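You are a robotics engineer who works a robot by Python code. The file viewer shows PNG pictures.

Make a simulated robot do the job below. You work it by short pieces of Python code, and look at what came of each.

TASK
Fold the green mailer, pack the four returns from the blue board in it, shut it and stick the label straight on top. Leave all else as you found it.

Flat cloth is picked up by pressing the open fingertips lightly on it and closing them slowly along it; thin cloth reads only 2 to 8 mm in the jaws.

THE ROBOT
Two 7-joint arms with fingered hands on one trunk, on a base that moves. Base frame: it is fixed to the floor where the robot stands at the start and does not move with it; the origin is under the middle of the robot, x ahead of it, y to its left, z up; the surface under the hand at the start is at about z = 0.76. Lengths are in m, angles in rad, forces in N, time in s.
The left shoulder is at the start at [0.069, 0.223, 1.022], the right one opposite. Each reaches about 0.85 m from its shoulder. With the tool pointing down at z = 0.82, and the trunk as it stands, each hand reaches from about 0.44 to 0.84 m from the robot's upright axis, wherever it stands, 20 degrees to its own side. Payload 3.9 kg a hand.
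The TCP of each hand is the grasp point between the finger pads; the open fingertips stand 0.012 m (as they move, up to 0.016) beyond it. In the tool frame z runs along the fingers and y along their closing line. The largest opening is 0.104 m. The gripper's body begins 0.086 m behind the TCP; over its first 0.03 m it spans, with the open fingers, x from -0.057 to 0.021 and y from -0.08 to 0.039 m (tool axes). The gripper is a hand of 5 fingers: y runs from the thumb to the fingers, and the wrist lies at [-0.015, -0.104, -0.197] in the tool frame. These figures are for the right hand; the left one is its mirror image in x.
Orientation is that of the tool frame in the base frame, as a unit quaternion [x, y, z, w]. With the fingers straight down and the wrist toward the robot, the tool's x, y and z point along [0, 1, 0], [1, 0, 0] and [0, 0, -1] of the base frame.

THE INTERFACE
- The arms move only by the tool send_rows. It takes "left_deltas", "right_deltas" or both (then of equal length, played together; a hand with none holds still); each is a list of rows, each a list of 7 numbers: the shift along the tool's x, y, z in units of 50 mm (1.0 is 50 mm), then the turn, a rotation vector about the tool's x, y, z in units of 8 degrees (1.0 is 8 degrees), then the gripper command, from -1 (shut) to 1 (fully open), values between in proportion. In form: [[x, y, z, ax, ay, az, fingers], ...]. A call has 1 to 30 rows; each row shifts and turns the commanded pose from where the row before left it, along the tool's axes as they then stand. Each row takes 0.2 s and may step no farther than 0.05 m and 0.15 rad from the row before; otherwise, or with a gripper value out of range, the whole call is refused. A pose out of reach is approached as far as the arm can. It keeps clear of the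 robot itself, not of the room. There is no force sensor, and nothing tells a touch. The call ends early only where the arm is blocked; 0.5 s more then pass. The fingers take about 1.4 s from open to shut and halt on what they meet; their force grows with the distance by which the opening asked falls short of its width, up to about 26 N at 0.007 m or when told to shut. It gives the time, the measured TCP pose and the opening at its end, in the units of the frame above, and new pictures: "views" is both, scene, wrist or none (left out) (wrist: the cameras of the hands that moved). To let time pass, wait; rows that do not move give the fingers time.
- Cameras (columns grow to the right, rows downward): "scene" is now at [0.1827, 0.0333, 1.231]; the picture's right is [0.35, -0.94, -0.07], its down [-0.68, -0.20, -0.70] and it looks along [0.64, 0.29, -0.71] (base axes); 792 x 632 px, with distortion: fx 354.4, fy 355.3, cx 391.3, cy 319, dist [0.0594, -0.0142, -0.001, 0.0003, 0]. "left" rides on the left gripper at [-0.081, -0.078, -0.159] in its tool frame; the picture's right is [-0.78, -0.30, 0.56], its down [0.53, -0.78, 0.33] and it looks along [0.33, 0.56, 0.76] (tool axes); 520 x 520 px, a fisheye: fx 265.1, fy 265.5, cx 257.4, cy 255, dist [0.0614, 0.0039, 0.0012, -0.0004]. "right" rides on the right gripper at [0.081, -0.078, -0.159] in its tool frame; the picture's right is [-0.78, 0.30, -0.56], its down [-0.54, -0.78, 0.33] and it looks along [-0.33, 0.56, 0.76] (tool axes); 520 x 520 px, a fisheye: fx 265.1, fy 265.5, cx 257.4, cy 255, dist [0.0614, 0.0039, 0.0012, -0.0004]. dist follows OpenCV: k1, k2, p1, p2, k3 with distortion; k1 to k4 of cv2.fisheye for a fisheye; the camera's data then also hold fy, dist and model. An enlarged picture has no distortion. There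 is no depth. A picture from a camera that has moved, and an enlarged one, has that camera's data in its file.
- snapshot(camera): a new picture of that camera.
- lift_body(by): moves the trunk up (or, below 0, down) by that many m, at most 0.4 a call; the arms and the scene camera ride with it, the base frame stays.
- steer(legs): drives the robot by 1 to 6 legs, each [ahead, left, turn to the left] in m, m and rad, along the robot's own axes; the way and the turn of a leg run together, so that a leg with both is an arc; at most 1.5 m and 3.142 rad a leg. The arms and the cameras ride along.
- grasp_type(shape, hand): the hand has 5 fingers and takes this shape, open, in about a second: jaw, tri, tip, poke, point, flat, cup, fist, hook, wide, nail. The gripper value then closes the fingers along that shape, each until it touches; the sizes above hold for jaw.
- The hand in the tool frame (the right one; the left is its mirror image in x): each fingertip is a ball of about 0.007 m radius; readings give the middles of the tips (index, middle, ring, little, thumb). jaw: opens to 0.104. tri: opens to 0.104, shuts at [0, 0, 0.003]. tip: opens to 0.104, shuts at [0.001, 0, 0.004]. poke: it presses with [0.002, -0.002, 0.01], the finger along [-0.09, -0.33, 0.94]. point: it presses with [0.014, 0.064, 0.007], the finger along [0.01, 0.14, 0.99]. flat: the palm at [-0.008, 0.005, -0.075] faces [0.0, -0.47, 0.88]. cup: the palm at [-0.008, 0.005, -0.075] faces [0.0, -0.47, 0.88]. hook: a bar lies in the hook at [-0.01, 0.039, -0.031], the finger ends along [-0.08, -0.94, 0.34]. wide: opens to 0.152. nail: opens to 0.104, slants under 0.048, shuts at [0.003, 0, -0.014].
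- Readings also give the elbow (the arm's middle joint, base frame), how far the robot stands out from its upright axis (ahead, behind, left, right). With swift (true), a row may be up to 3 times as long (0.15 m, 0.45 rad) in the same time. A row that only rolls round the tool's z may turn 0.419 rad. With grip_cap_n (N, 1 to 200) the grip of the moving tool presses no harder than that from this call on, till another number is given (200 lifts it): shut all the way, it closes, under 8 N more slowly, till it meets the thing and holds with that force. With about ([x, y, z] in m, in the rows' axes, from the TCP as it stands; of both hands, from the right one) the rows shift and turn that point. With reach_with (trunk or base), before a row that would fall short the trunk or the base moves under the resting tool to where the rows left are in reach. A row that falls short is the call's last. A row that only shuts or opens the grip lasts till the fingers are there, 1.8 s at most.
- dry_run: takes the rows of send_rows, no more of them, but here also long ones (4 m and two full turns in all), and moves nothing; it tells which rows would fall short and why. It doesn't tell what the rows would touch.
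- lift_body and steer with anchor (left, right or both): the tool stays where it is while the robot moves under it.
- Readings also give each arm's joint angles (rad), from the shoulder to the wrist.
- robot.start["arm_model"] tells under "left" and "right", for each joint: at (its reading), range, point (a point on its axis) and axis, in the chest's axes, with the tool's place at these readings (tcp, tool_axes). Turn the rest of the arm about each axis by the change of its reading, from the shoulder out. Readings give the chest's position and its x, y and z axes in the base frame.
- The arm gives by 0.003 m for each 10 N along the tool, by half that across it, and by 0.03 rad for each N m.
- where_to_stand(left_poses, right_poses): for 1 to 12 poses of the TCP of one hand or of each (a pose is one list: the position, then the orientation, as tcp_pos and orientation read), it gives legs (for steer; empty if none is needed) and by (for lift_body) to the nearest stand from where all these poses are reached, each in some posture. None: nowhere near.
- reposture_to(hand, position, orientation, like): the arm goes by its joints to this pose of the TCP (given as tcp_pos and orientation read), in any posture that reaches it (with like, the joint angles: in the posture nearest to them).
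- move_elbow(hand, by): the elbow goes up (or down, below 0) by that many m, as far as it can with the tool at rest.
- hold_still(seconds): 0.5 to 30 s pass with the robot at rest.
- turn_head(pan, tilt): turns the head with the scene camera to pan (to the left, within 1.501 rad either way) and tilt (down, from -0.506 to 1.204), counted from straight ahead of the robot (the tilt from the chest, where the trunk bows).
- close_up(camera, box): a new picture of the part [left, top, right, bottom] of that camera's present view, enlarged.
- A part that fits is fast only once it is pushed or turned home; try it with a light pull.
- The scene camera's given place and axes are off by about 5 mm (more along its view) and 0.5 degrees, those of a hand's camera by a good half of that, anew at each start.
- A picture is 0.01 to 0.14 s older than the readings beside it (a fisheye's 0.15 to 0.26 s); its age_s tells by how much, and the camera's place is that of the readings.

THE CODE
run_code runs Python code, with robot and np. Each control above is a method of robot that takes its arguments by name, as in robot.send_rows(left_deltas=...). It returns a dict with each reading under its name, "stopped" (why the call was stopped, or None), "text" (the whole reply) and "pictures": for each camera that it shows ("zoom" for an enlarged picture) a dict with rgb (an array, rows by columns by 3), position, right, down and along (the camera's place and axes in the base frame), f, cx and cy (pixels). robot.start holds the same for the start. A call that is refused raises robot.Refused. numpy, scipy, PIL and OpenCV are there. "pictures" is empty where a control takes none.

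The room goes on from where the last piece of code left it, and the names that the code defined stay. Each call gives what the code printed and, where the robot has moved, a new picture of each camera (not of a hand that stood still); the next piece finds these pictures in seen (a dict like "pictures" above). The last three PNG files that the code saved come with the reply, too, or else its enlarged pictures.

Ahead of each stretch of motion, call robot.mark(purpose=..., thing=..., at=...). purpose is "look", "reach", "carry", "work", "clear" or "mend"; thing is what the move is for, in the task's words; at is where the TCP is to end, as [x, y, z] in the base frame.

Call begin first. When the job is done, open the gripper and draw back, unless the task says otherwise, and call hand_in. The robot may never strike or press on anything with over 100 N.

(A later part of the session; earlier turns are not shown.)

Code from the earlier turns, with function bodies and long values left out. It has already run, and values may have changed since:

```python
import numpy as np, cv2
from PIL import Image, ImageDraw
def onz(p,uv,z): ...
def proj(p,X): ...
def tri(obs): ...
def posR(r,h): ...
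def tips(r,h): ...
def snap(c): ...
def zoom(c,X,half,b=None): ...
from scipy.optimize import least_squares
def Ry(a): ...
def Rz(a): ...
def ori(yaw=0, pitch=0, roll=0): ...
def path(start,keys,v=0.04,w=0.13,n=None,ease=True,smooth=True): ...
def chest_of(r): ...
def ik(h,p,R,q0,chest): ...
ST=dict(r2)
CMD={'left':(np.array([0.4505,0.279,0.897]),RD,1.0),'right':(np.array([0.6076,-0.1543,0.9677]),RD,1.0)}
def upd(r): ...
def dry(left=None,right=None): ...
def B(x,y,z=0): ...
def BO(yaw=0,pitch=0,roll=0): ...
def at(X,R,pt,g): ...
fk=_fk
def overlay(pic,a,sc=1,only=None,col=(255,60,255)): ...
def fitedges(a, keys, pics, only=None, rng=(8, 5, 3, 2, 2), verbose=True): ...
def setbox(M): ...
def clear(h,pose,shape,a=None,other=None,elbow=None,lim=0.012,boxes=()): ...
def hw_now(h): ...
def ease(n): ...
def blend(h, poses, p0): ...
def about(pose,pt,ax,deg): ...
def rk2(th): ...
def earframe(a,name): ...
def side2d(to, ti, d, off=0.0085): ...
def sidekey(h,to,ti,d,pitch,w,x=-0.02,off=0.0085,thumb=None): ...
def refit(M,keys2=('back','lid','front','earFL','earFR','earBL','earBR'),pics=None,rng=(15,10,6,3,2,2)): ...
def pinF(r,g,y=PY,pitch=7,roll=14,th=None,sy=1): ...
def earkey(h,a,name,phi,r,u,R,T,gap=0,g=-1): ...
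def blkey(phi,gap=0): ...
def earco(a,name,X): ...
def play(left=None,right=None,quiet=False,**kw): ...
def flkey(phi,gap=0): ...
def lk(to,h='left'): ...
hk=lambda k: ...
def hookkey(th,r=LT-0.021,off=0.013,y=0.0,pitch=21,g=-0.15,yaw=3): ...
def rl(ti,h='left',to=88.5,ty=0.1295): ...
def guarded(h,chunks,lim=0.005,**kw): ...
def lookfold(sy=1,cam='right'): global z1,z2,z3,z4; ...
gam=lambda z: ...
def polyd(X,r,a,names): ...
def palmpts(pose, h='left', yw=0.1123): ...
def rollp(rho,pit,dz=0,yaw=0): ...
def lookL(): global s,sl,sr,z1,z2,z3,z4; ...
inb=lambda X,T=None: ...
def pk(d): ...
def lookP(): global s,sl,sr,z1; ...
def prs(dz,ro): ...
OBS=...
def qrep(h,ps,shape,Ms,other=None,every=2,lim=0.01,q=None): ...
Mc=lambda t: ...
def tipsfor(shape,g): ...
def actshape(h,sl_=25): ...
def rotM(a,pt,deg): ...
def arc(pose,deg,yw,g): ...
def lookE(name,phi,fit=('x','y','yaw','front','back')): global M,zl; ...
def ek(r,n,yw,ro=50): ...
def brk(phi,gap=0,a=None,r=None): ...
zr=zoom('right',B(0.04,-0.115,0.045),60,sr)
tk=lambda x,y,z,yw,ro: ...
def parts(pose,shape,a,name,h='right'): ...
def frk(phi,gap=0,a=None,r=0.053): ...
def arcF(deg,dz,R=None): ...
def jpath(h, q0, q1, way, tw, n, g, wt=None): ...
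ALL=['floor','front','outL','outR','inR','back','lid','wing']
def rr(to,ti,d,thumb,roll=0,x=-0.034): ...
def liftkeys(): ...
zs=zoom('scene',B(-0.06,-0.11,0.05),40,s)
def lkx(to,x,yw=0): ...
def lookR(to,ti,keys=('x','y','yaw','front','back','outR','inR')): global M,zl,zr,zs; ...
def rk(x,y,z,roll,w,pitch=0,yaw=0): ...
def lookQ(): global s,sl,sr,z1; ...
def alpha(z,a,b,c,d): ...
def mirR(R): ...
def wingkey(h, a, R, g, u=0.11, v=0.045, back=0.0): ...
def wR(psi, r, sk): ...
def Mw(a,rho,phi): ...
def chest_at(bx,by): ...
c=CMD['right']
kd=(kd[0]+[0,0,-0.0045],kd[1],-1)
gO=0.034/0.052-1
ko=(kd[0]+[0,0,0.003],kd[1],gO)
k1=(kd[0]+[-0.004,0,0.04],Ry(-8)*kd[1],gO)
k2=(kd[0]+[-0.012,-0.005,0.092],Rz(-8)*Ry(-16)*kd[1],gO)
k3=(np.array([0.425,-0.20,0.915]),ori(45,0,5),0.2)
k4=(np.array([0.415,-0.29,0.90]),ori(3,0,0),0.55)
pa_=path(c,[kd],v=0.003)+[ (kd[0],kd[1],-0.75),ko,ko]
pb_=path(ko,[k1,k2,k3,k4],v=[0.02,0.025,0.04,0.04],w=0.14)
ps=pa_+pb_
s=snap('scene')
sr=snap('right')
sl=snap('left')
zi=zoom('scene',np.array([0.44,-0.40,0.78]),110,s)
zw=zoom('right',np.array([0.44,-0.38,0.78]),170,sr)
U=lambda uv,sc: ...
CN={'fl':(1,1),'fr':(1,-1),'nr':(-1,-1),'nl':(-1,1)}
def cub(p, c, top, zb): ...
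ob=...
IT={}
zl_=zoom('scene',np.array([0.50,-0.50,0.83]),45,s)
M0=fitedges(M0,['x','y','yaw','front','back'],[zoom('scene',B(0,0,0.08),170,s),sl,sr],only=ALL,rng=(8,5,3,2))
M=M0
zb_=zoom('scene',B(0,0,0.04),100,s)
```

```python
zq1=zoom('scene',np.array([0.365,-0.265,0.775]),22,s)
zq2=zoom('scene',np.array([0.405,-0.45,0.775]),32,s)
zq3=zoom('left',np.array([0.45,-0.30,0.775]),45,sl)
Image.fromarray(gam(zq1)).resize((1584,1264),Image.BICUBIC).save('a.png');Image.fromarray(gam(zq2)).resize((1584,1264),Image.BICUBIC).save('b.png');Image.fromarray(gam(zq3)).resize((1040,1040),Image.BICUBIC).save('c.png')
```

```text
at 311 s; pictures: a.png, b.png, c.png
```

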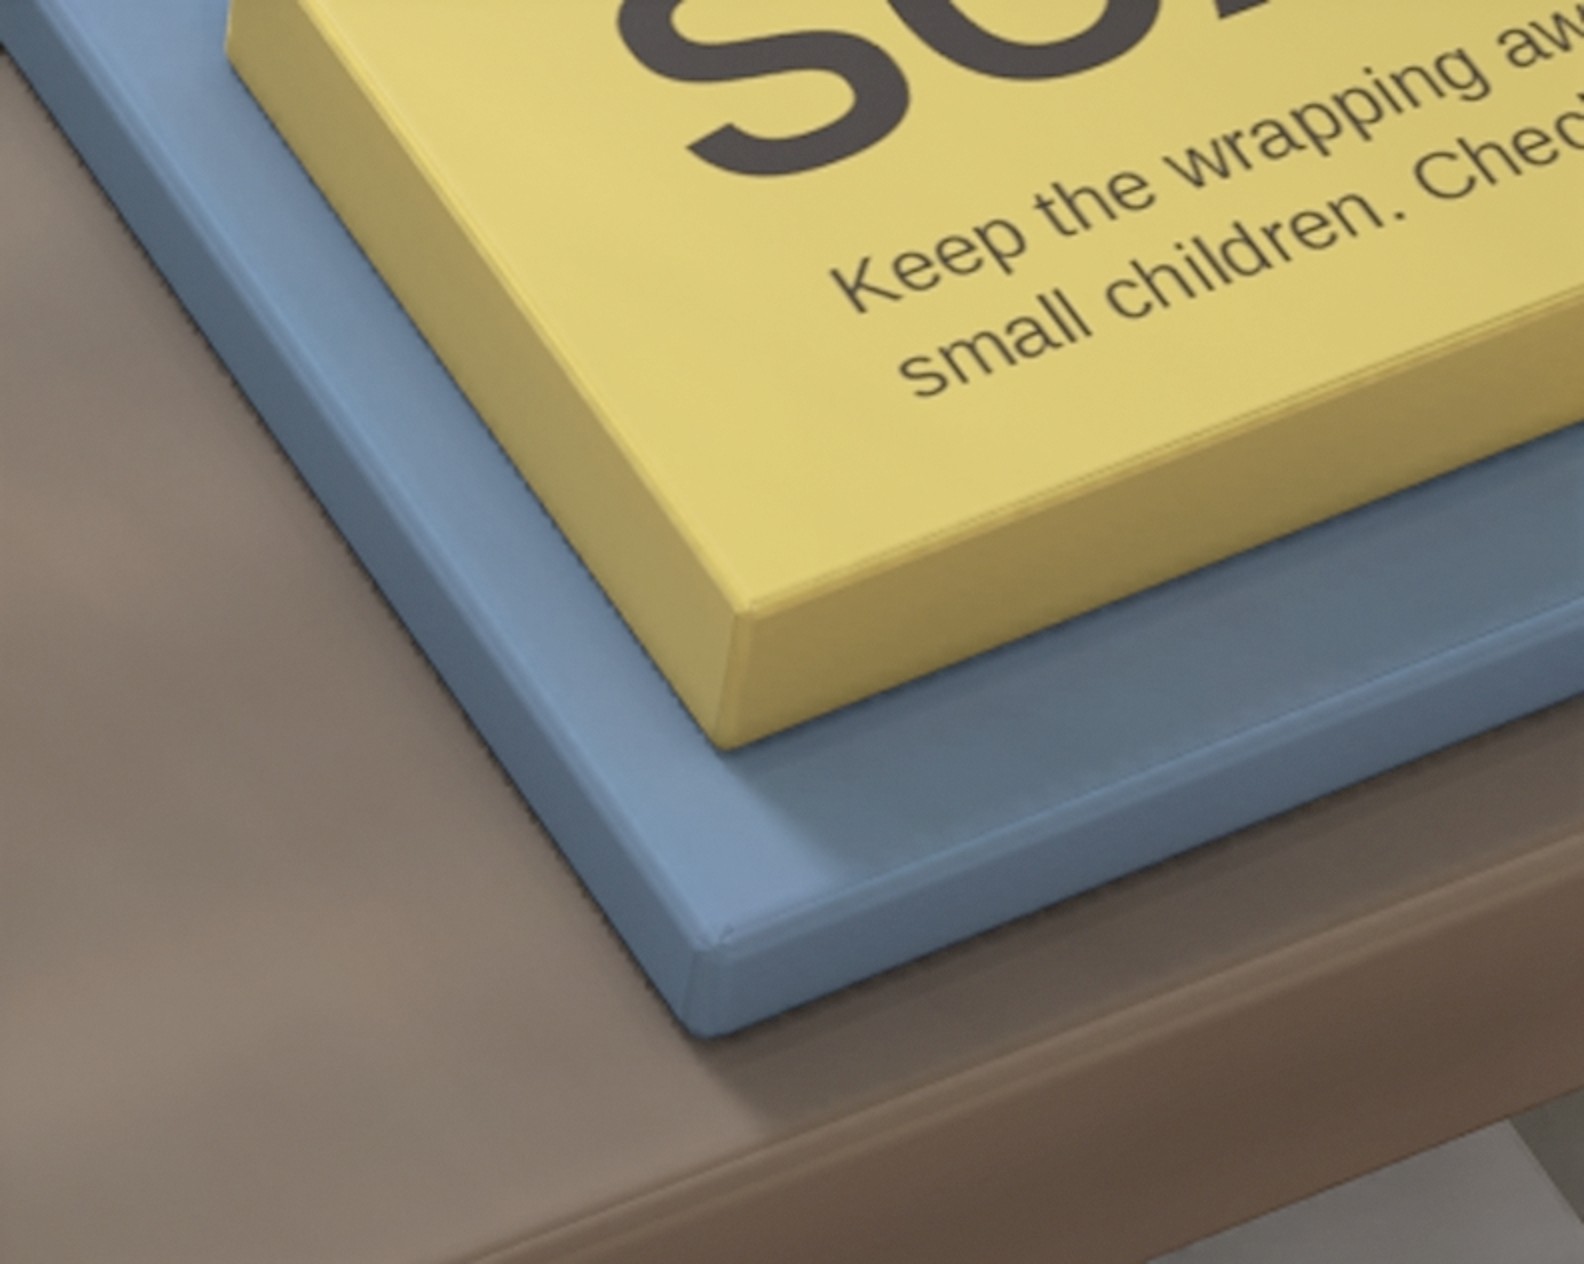

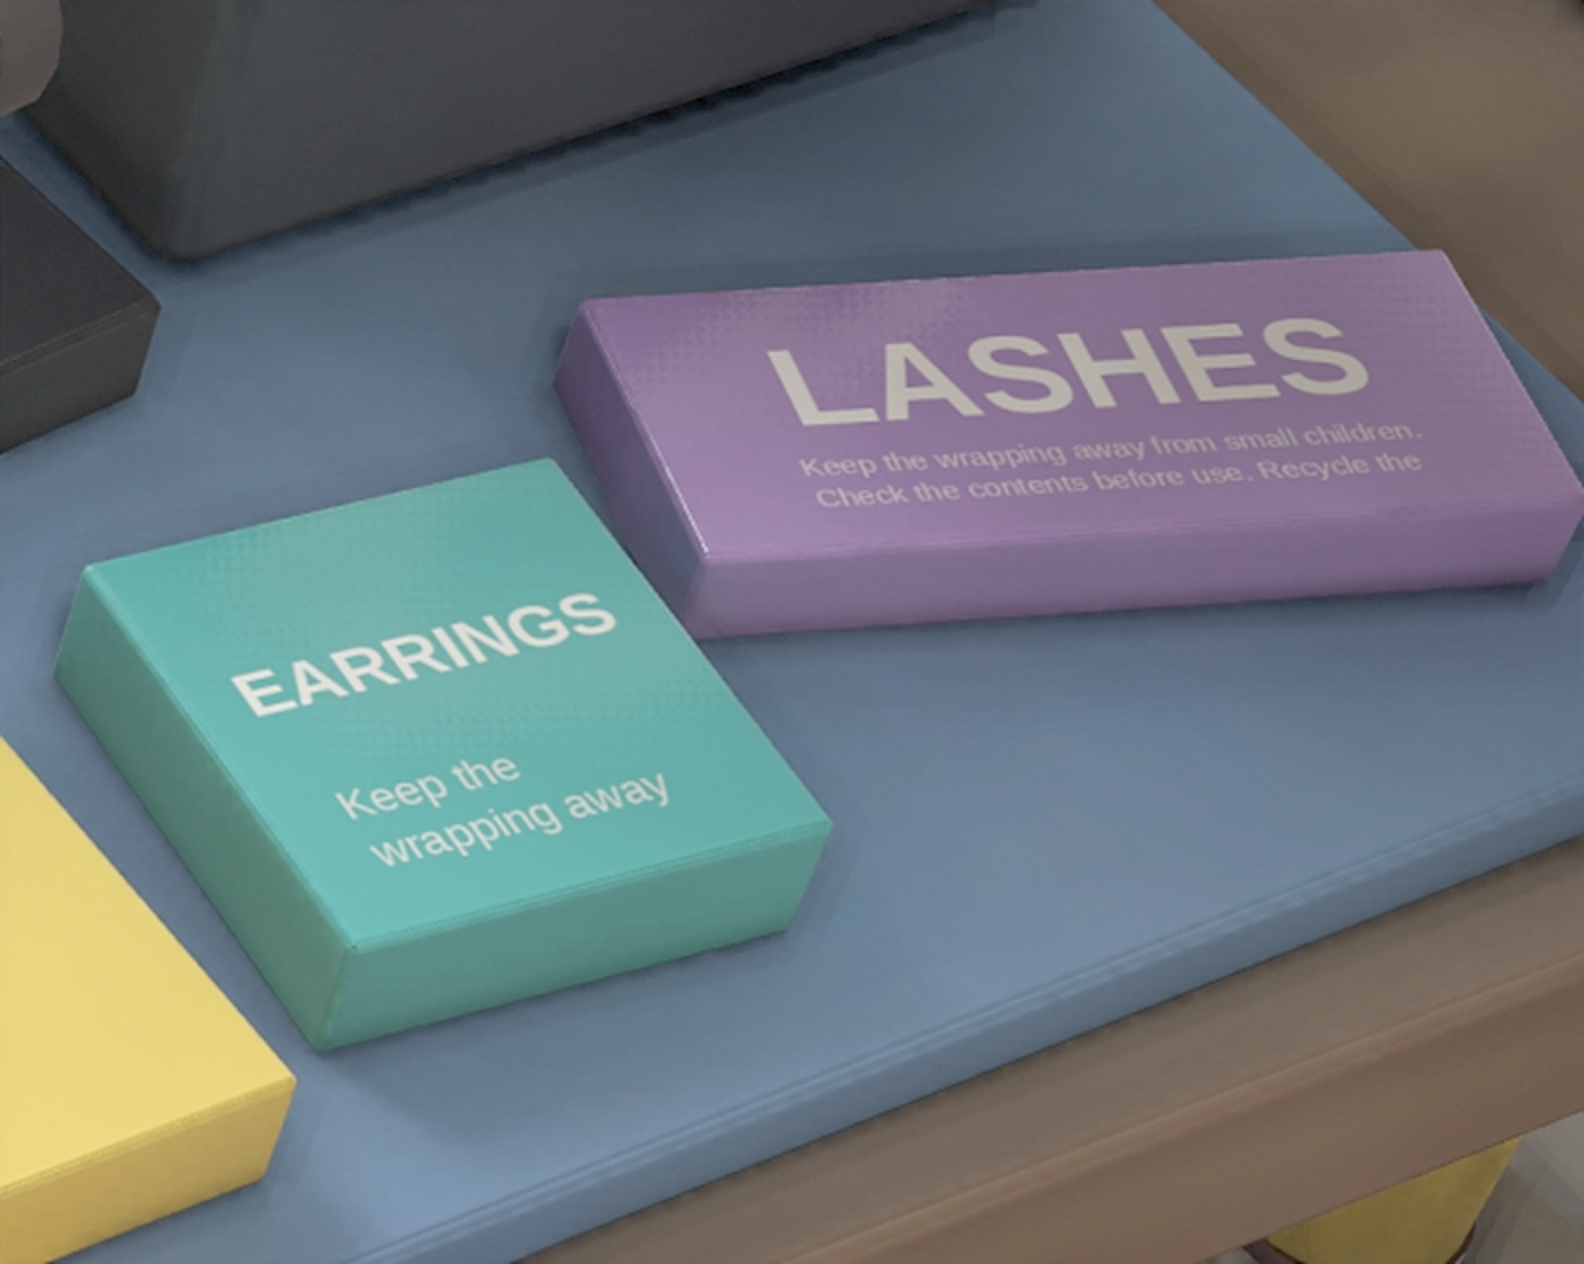

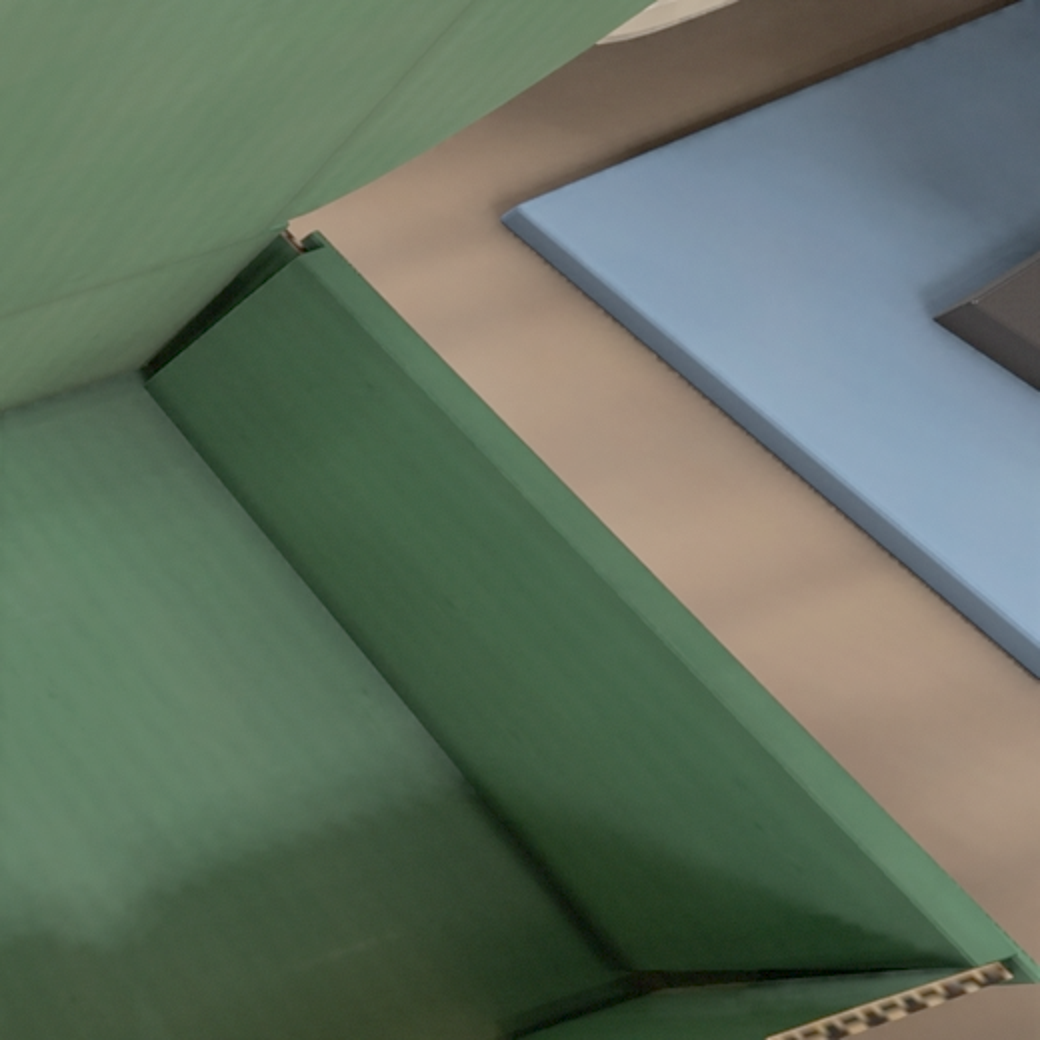

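```python
def hgt(z,b,t,zb):
    P=onz(z,U(b,2),zb);r=least_squares(lambda h:proj(z,P+[0,0,h[0]])-U(t,2),[0.01]);return P.round(4),round(r.x[0],4),r.fun.round(1)
print('board',hgt(zq1,(705,1045),(716,948),0.76))
print('scarf',hgt(zq1,(727,755),(744,612),0.768),hgt(zq2,(268,1180),(297,1080),0.768))
print('earr',hgt(zq2,(322,1053),(353,949),0.768),hgt(zq2,(787,930),(832,822),0.768))
print('lashes',hgt(zq2,(553,382),(583,300),0.768),hgt(zq2,(1546,582),(1588,497),0.768))
print('tights',hgt(zq2,(133,397),(161,304),0.768))
print(tri([(zi,U((123,376),1.5)),(zw,U((409,117),2)),(zq3,U((518,205),2))]),tri([(zi,U((309,406),1.5)),(zw,U((453,222),2)),(zq3,U((973,301),2))]))
for zb in (0.768,):
  for n,o in ob.items():
    def f(x): return np.concatenate([proj(pic,cub(x[:6],c,t,zb))-U(uv,1.5 if pic is zi else 2) for pic,c,t,uv in o])
    r_=least_squares(f,[0.42,-0.38,0,0.05,0.08,0.015],x_scale=[.01,.01,5,.01,.01,.01]);IT[n]=r_.x;print(n,r_.x.round(4),'rms px',np.sqrt((r_.fun**2).mean()).round(2))
    print('   wrist only',[ (onz(pic,U(uv,2),zb+r_.x[5])-cub(r_.x,c,t,zb))[:2].round(4).tolist() for pic,c,t,uv in o if pic is zw])
# printer and label
P=onz(zl_,U((322,1218),2),0.768);print('printer nl',P,'nr',onz(zl_,U((985,1012),2),0.768),hgt(zl_,(322,1218),(452,752),0.768))
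```

```text
board (array([ 0.3522, -0.2536,  0.76  ]), np.float64(0.0088), array([3.8, 0.7]))
scarf (array([ 0.3649, -0.2604,  0.768 ]), np.float64(0.0125), array([4.9, 1. ])) (array([ 0.3715, -0.3706,  0.768 ]), np.float64(0.0126), array([3.1, 1.1]))
earr (array([ 0.3826, -0.3835,  0.768 ]), np.float64(0.013), array([2.9, 1.1])) (array([ 0.3801, -0.4325,  0.768 ]), np.float64(0.0138), array([0.6, 0.2]))
lashes (array([ 0.4499, -0.4537,  0.768 ]), np.float64(0.0104), array([-0.3, -0.1])) (array([ 0.392 , -0.5312,  0.768 ]), np.float64(0.0109), array([0.9, 0.5]))
tights (array([ 0.4623, -0.413 ,  0.768 ]), np.float64(0.0117), array([-0.2, -0.1]))
(array([ 0.5746, -0.2388,  0.7694]), [0.0009, 0.0003, 0.0006]) (array([ 0.5163, -0.2999,  0.7817]), [0.0012, 0.0009, 0.0005])
scarf [ 0.3978 -0.3139  3.8008  0.0574  0.1111  0.011 ] rms px 1.75
   wrist only [[-0.0018, 0.0019], [-0.0012, 0.0024], [-0.0023, 0.0022], [-0.0027, 0.003]]
tights [ 0.4922 -0.3582  9.4612  0.0736  0.1011  0.0107] rms px 1.52
   wrist only [[-0.003, 0.0017], [-0.0045, 0.0054], [-0.0022, 0.0017]]
earrings [ 0.4078 -0.4108 -2.8294  0.0491  0.0509  0.0114] rms px 1.1
   wrist only [[-0.0028, 0.0026]]
lashes [  0.422   -0.4947 -14.7408   0.0357   0.0904   0.0084] rms px 0.98
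   wrist only [[-0.0023, 0.0037], [-0.0015, 0.0016]]
printer nl [ 0.4772 -0.4268  0.768 ] nr [ 0.4824 -0.5447  0.768 ] (array([ 0.4772, -0.4268,  0.768 ]), np.float64(0.0749), array([4.3, 1.3]))
at 311 s; pictures: none, as the robot has not moved
```

```python
ZL=0.8435
LC=np.array([onz(zl_,U(u,2),ZL) for u in[(751,879),(1215,736),(672,258),(243,395)]]);print(LC)
print('bar',onz(zl_,U((553,790),2),0.84),onz(zl_,U((1157,607),2),0.84),'printer top nr',onz(zl_,U((1152,550),2),0.843))
zk=zoom('scene',np.array([0.48,-0.68,0.82]),90,s);Image.fromarray(gam(zk)).resize((1188,948),Image.BICUBIC).save('a.png')
zk2=zoom('right',np.array([0.45,-0.62,0.82]),70,sr);Image.fromarray(gam(zk2)).resize((1040,1040),Image.BICUBIC).save('b.png')
print(np.array(ST['right_fingertips']))
```

```text
[[ 0.4434 -0.4476  0.8435]
 [ 0.4481 -0.5243  0.8435]
 [ 0.5643 -0.5188  0.8435]
 [ 0.5535 -0.4412  0.8435]]
bar [ 0.4704 -0.4372  0.84  ] [ 0.4775 -0.5394  0.84  ] printer top nr [ 0.4851 -0.543   0.843 ]
[[ 0.006   0.0473  0.0042]
 [-0.0109  0.0469  0.0045]
 [-0.0283  0.0475  0.0004]
 [-0.0436  0.0469 -0.014 ]
 [-0.0005 -0.0482  0.0033]]
at 311 s; pictures: a.png, b.png
```

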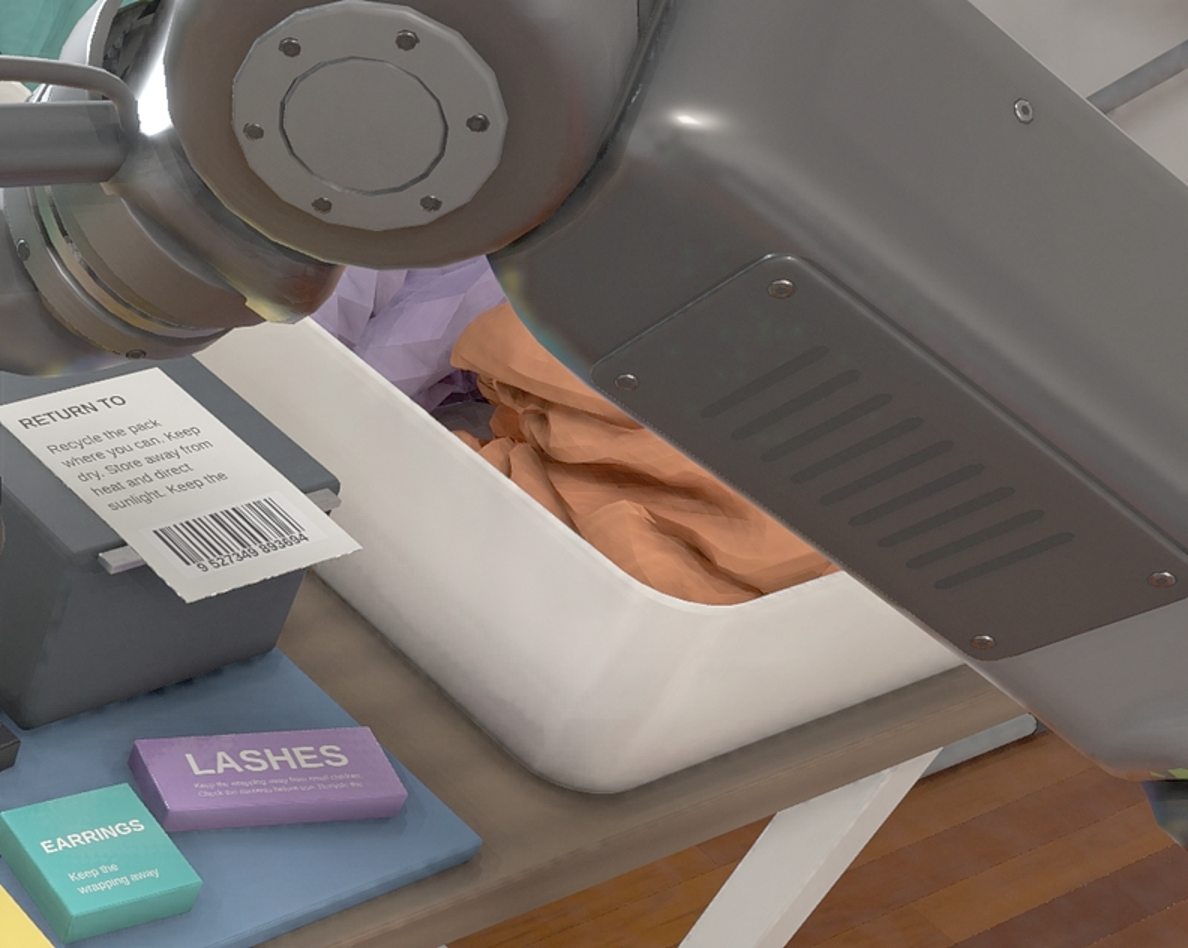

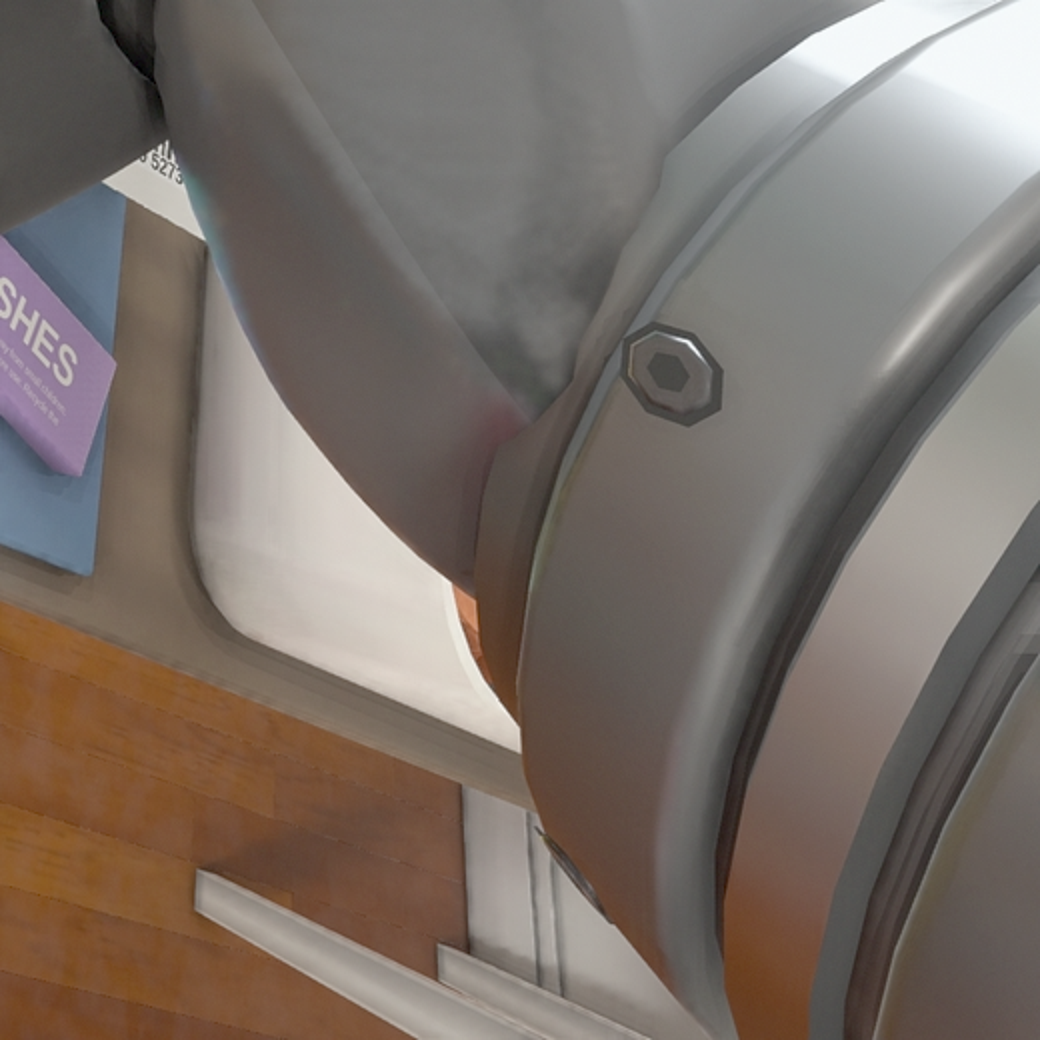

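```python
print([onz(zk,U(u,1.5),0.76).round(3) for u in[(315,573),(520,765),(600,793),(960,665)]],tri([(zk,U((700,603),1.5)),(zk2,U((462,650),2))]))
ZB=0.7685
IT={'scarf':(0.3965,-0.3122,3.8,0.0572,0.1105,0.012),'tights':(0.4895,-0.3562,9.4,0.073,0.100,0.012),'earrings':(0.4060,-0.409,-2.7,0.049,0.0507,0.013),'lashes':(0.4208,-0.493,-14.7,0.0357,0.090,0.0105)}
def ibox(n,p=None,zb=ZB):
    p=p or IT[n];return (n,np.array([p[0],p[1],zb+p[5]/2]),p[2],np.array(p[3:6])/2)
FIX=[('board',np.array([0.4715,-0.396,0.764]),3.3,np.array([0.111,0.150,0.0045])),('printer',np.array([0.535,-0.481,0.806]),3.0,np.array([0.059,0.061,0.0375])),
('bar',np.array([0.474,-0.487,0.839]),3.3,np.array([0.005,0.052,0.003])),('label',np.array([0.502,-0.482,0.8435]),3.3,np.array([0.059,0.040,0.001])),
('basket',np.array([0.58,-0.73,0.815]),3,np.array([0.19,0.13,0.055])),('clothes',np.array([0.75,-0.42,0.78]),0,np.array([0.13,0.17,0.02]))]
OBS=FIX
def gk(n,w,dy=0,dx=0,yaw=0,roll=0,pitch=0,zt=0.0078):
    p=IT[n];X=np.array([p[0],p[1],ZB+zt])+Rz(p[2]).apply([dx,dy,0])
    return at(X,ori(p[2]+yaw,pitch,roll),[0,0,0.004],w/0.052-1)
def chk(k,left,a=M,shape='jaw',lim=0.012,q0=None):
    q,e,er=ik('right',k[0],k[1],np.array(ST['right_joint angles']) if q0 is None else np.array(q0),chest_of(ST))
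    print(k[0].round(4),q.round(2),'e%.0f'%(e*1000),clear('right',k,shape,a,other=hw_now('left'),elbow=fk('right',q,chest_of(ST))[2][3],lim=lim,boxes=FIX[1:]+[ibox(n) for n in left]))
print('scarf');chk(gk('scarf',0.067,dy=0.010,dx=-0.001),IT)
print('tights');chk(gk('tights',0.086,dy=0.010),['tights','earrings','lashes'])
print('earr');chk(gk('earrings',0.059,dy=0.010),['earrings','lashes']);chk(gk('earrings',0.059,dy=0.010,roll=-8),['earrings','lashes'])
print('lashes');
chk(gk('lashes',0.046,dy=0.010),['lashes'])
for ro in(0,10,15): chk(gk('lashes',0.100,yaw=-90,roll=ro,dx=0.007),['lashes'],lim=0.02,q0=[1.4,1,-1,2,1.1,-1.5,2.4])
for ro in(-15,-25): chk(gk('lashes',0.100,yaw=90,roll=ro,dx=-0.003),['lashes'],lim=0.02,q0=[1.4,0.9,-0.8,0.9,1.7,-1.8,-1.2])
print('place')
for w,x,y,z in[(0.057,0.0,0.043,0),(0.069,0.0,0.043,0),(0.069,-0.005,0.043,0),(0.085,-0.002,0.043,0.012),(0.061,0.0,-0.045,0)]:
    chk(at(B(x,y,0.003+z+0.0085),BO(0,0,0),[0,0,0.004],w/0.052-1),[])
```

```text
[array([ 0.527, -0.601,  0.76 ]), array([ 0.404, -0.605,  0.76 ]), array([ 0.381, -0.624,  0.76 ]), array([ 0.387, -0.83 ,  0.76 ])] (array([ 0.3874, -0.6251,  0.8379]), [0.0023, 0.0023])
scarf
[ 0.3948 -0.3023  0.7803] [ 1.19  1.22 -1.04  2.1   0.93 -1.18  0.83] e0 table:m3 9,i3 10,t3 10 | scarf:i3 4,m3 4,r3 5 | tights:m3 0,r3 2,m2 6
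tights
[ 0.4879 -0.3463  0.7803] [ 1.26  1.06 -1.01  1.65  1.1  -1.09  0.39] e0 table:m3 9,i3 10,t3 10 | tights:m3 6,i3 6,t3 7
earr
[ 0.4065 -0.399   0.7803] [ 1.19  1.37 -1.06  1.94  1.05 -1.03  0.7 ] e0 table:m3 9,i3 10,t3 10 | label:l1 -7,l2 -2 | earrings:i3 5,m3 5,t3 5
[ 0.4065 -0.3985  0.7803] [ 1.21  1.32 -1.07  1.98  0.9  -1.17  0.74] e0 table:i3 9,t3 10,m3 11 | bar:l2 12,l1 12 | label:l1 -0,l2 -0 | earrings:i3 5,m3 5,t3 5
lashes
[ 0.4233 -0.4833  0.7803] [ 1.2   1.39 -1.05  1.74  1.07 -1.01  0.7 ] e0 table:m3 9,i3 10,t3 10 | printer:i1 -0,i2 -0,m2 4 | bar:i1 -0,m1 4 | label:i1 -11,r1 -10,m1 -10 | lashes:m3 5,i3 5,t3 5
[ 0.4276 -0.4948  0.7803] [ 1.51  0.97 -1.29  1.39  0.87 -1.97  2.11] e0 table:m3 9,i3 10,t3 10 | printer:t1 19 | bar:t1 12,t2 13 | label:t2 -7,t1 -6 | lashes:i3 4,m3 5,t3 5
[ 0.4269 -0.4946  0.7802] [ 1.44  1.05 -1.25  1.56  0.8  -1.9   2.26] e0 table:m3 7,r3 8,t3 10 | label:t1 -1,t2 0 | lashes:r3 4,m3 4,i3 5
[ 0.4266 -0.4945  0.7802] [ 1.4   1.09 -1.24  1.64  0.76 -1.86  2.34] e0 table:r3 6,m3 6,t3 10 | label:t1 5,t2 6 | lashes:r3 3,m3 4,i3 5
[ 0.4169 -0.492   0.7802] [ 1.02  1.23 -0.66  1.25  1.9  -1.35 -1.54] e0 table:i3 9,t3 10,m3 12 | printer:l3 1,l2 5 | bar:l2 1,l3 3,l1 4 | label:l1 -9,l2 -9,r1 -5 | lashes:i3 4,m3 5,t3 5
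[ 0.4163 -0.4918  0.7799] [ 0.95  1.38 -0.75  1.41  2.05 -1.06 -1.66] e0 table:i3 8,t3 10 | printer:l3 7,r3 11 | bar:l3 7,l2 7 | label:l2 -9,l1 -5 | lashes:i3 4,m3 5,t3 5
place
[0.4932 0.0409 0.7755] [ 1.46  0.12 -1.29  1.42  0.61 -1.52  1.2 ] e0 table:m3 4,i3 5,t3 5 | floor:m3 0,i3 1,t3 1
[0.4932 0.0409 0.7755] [ 1.46  0.12 -1.29  1.42  0.61 -1.52  1.2 ] e0 table:m3 4,i3 5,t3 5 | floor:m3 0,i3 1,t3 1
[0.4882 0.041  0.7755] [ 1.46  0.12 -1.29  1.44  0.61 -1.53  1.21] e0 table:m3 4,i3 5,t3 5 | floor:m3 0,i3 1,t3 1 | front:t1 9,t2 10
[0.4912 0.0409 0.7875] [ 1.48  0.12 -1.29  1.44  0.63 -1.54  1.2 ] e0 front:t2 10
[ 0.4924 -0.0471  0.7755] [ 1.41  0.36 -1.23  1.62  0.64 -1.51  1.13] e0 table:m3 4,i3 5,t3 5 | floor:m3 0,i3 1,t3 1 | spR:l1 12 | inR:l1 11,l2 11
at 311 s; pictures: none, as the robot has not moved
```

```python
kg=gk('scarf',0.066,dy=0.019,dx=-0.0007);chk(kg,IT)
kp=(kg[0]+[0,0,0.024],kg[1],kg[2])
robot.mark(purpose='reach',thing='scarf (return)',at=[float(v) for v in kg[0]])
play(right=path(CMD['right'],[(kp[0]+[0.002,0,0.03],kp[1],kp[2]),kp],v=0.03))
def drawit(pic,its,sc,zb=ZB,pts=()):
    im=Image.fromarray(gam(pic));im=im.resize((int(im.width*sc),int(im.height*sc)),Image.BICUBIC);D=ImageDraw.Draw(im)
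    for p in its:
        u=(proj(pic,np.array([cub(p,c,1,zb) for c in('fl','fr','nr','nl','fl')]))+.5)*sc-.5;D.line([tuple(x) for x in u],fill=(255,0,255))
    for X in pts:
        u=(proj(pic,X)+.5)*sc-.5;D.ellipse([u[0]-3,u[1]-3,u[0]+3,u[1]+3],outline=(255,0,0))
    return im
def lookI(c,its,hs=40,hr=90,zb=ZB):
    global s,sr,zs,zr
    s=snap('scene');sr=snap('right');zs=zoom('scene',np.array(c),hs,s);zr=zoom('right',np.array(c),hr,sr)
    T=tips(ST,'right')
    drawit(zs,its,1.5,zb,T).save('a.png');drawit(zr,its,2,zb,T).save('b.png');print(T)
lookI([0.41,-0.31,0.785],IT.values())
```

```text
[ 0.3945 -0.2933  0.7803] [ 1.19  1.2  -1.04  2.11  0.91 -1.2   0.85] e0 table:m3 9,i3 10,t3 10 | scarf:m3 4,i3 4,r3 5 | tights:r3 2,m3 7
right pos [ 0.3935 -0.2945  0.8038] err mm [-1.  -1.2 -0.5] rot err deg [0.2 0.3 0.2] w 0.0676 jaw q [1.218, 1.204, -0.986, 2.122, 0.976, -1.26, 0.822] elbow [0.0754, -0.5249, 0.9605]
clock 312.6
[[ 0.4335 -0.2856  0.7996]
 [ 0.434  -0.3024  0.8004]
 [ 0.4357 -0.3196  0.8031]
 [ 0.439  -0.3334  0.8152]
 [ 0.3528 -0.2977  0.8007]]
at 313 s; pictures: scene, right, a.png, b.png
```

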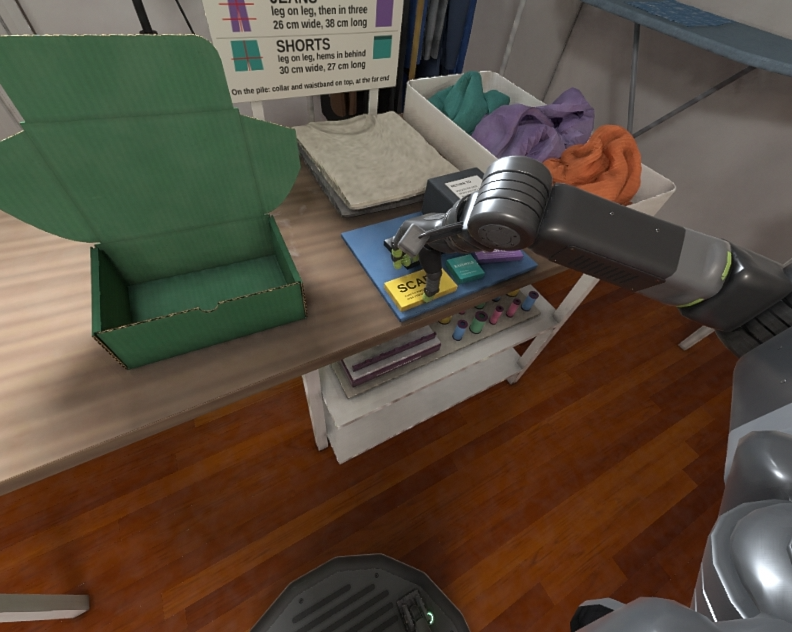

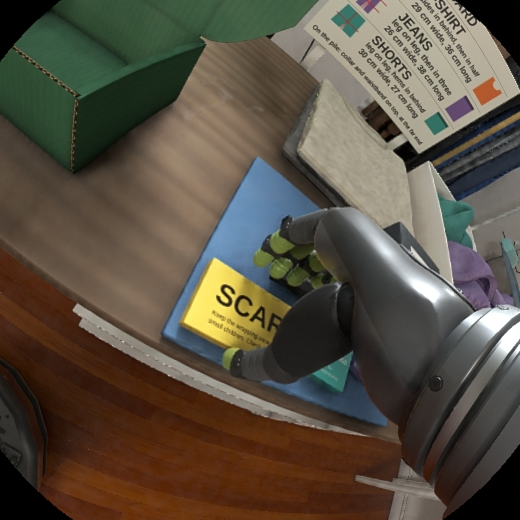

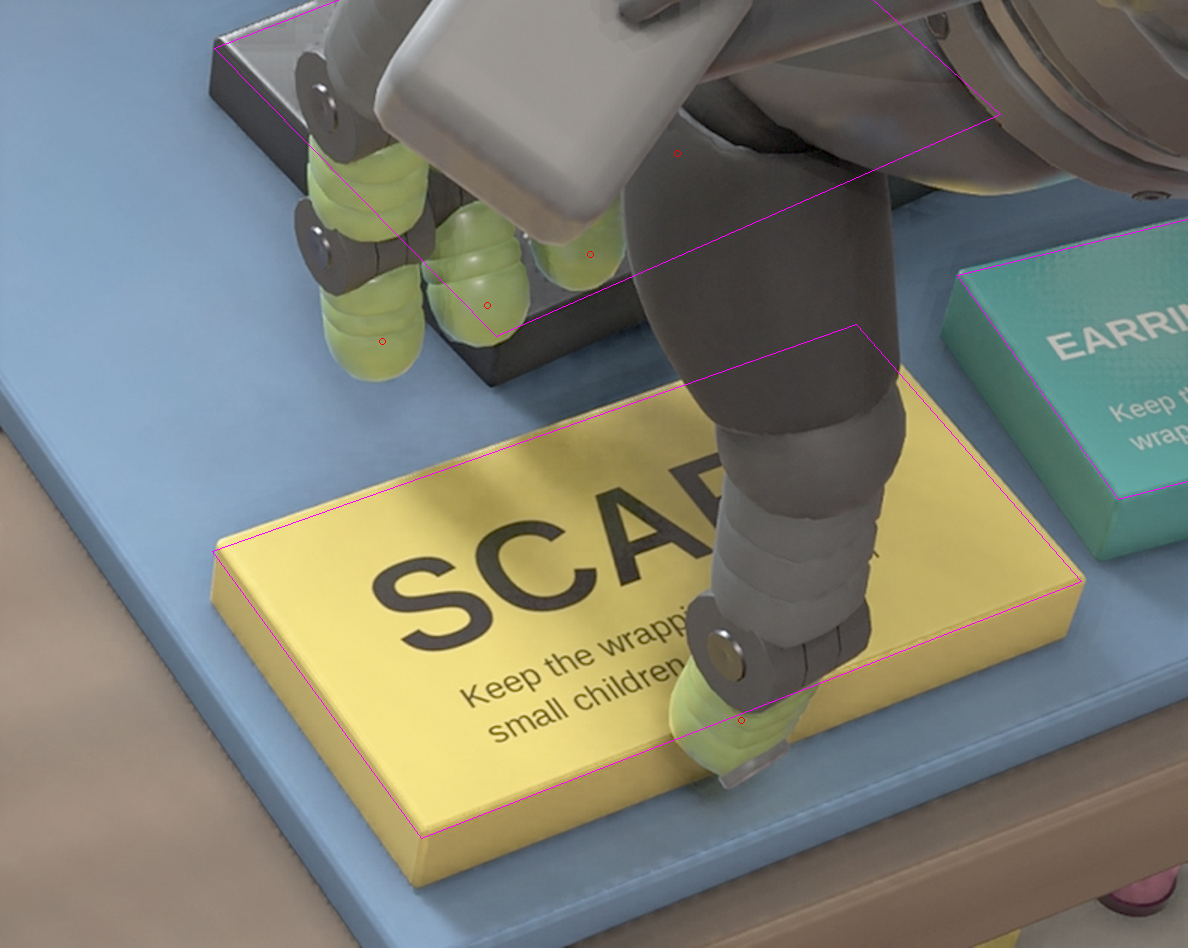

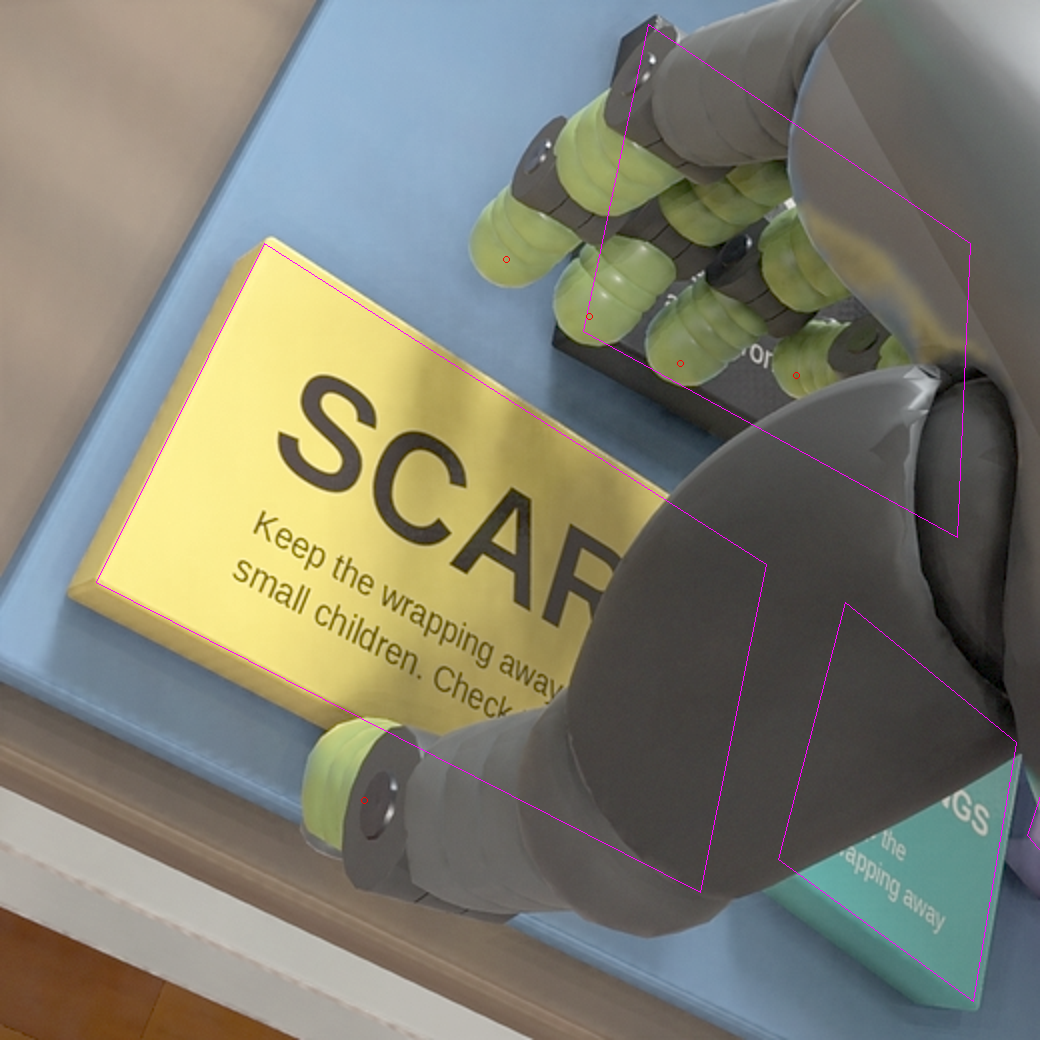

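```python
kg2=(kg[0]+[0.002,0,0.0],kg[1],kg[2])
play(right=path(CMD['right'],[kg2],v=0.009),quiet=True)
print(tips(ST,'right').round(4),posR(ST,'right')[0]-kg2[0])
kc=(kg2[0],kg2[1],-1)
play(right=[kc],grip_cap_n=12)
print(tips(ST,'right').round(4))
robot.mark(purpose='carry',thing='scarf (return)',at=[float(v) for v in B(0,0.05,0.016)])
play(right=path(kc,[(kc[0]+[0,0.003,0.04],kc[1],-1)],v=0.012))
print(tips(ST,'right').round(4))
p=list(IT['scarf']);p[1]+=0.003;p[0]+=0.001
lookI([0.40,-0.31,0.815],[p],zb=ZB+0.04)
```

```text
[[ 0.4356 -0.2846  0.7776]
 [ 0.4368 -0.3012  0.7786]
 [ 0.4383 -0.3171  0.7819]
 [ 0.441  -0.3321  0.7945]
 [ 0.3556 -0.2963  0.7781]] [-0.0002  0.0001  0.0013]
right pos [ 0.3979 -0.2936  0.7817] err mm [ 1.4 -0.3  1.4] rot err deg [ 0.2 -0.3  0.1] w 0.0587 jaw q [1.211, 1.206, -1.047, 2.112, 0.923, -1.197, 0.85] elbow [0.078, -0.528, 0.9561]
clock 314.8
[[ 0.4305 -0.2858  0.7784]
 [ 0.4355 -0.3025  0.7781]
 [ 0.4312 -0.3179  0.7823]
 [ 0.4313 -0.3334  0.7944]
 [ 0.3597 -0.2965  0.779 ]]
right pos [ 0.3968 -0.2907  0.8192] err mm [ 0.3 -0.4 -1.1] rot err deg [0.2 0.2 0.2] w 0.0504 jaw q [1.285, 1.196, -0.998, 2.124, 1.014, -1.299, 0.822] elbow [0.0844, -0.5255, 0.9663]
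clock 316.3
[[ 0.4281 -0.283   0.815 ]
 [ 0.4295 -0.2994  0.814 ]
 [ 0.4278 -0.3174  0.8188]
 [ 0.4274 -0.3306  0.8314]
 [ 0.3613 -0.2933  0.8164]]
[[ 0.4281 -0.283   0.815 ]
 [ 0.4295 -0.2994  0.814 ]
 [ 0.4278 -0.3174  0.8188]
 [ 0.4274 -0.3306  0.8314]
 [ 0.3613 -0.2933  0.8164]]
at 316 s; pictures: scene, right, a.png, b.png
```

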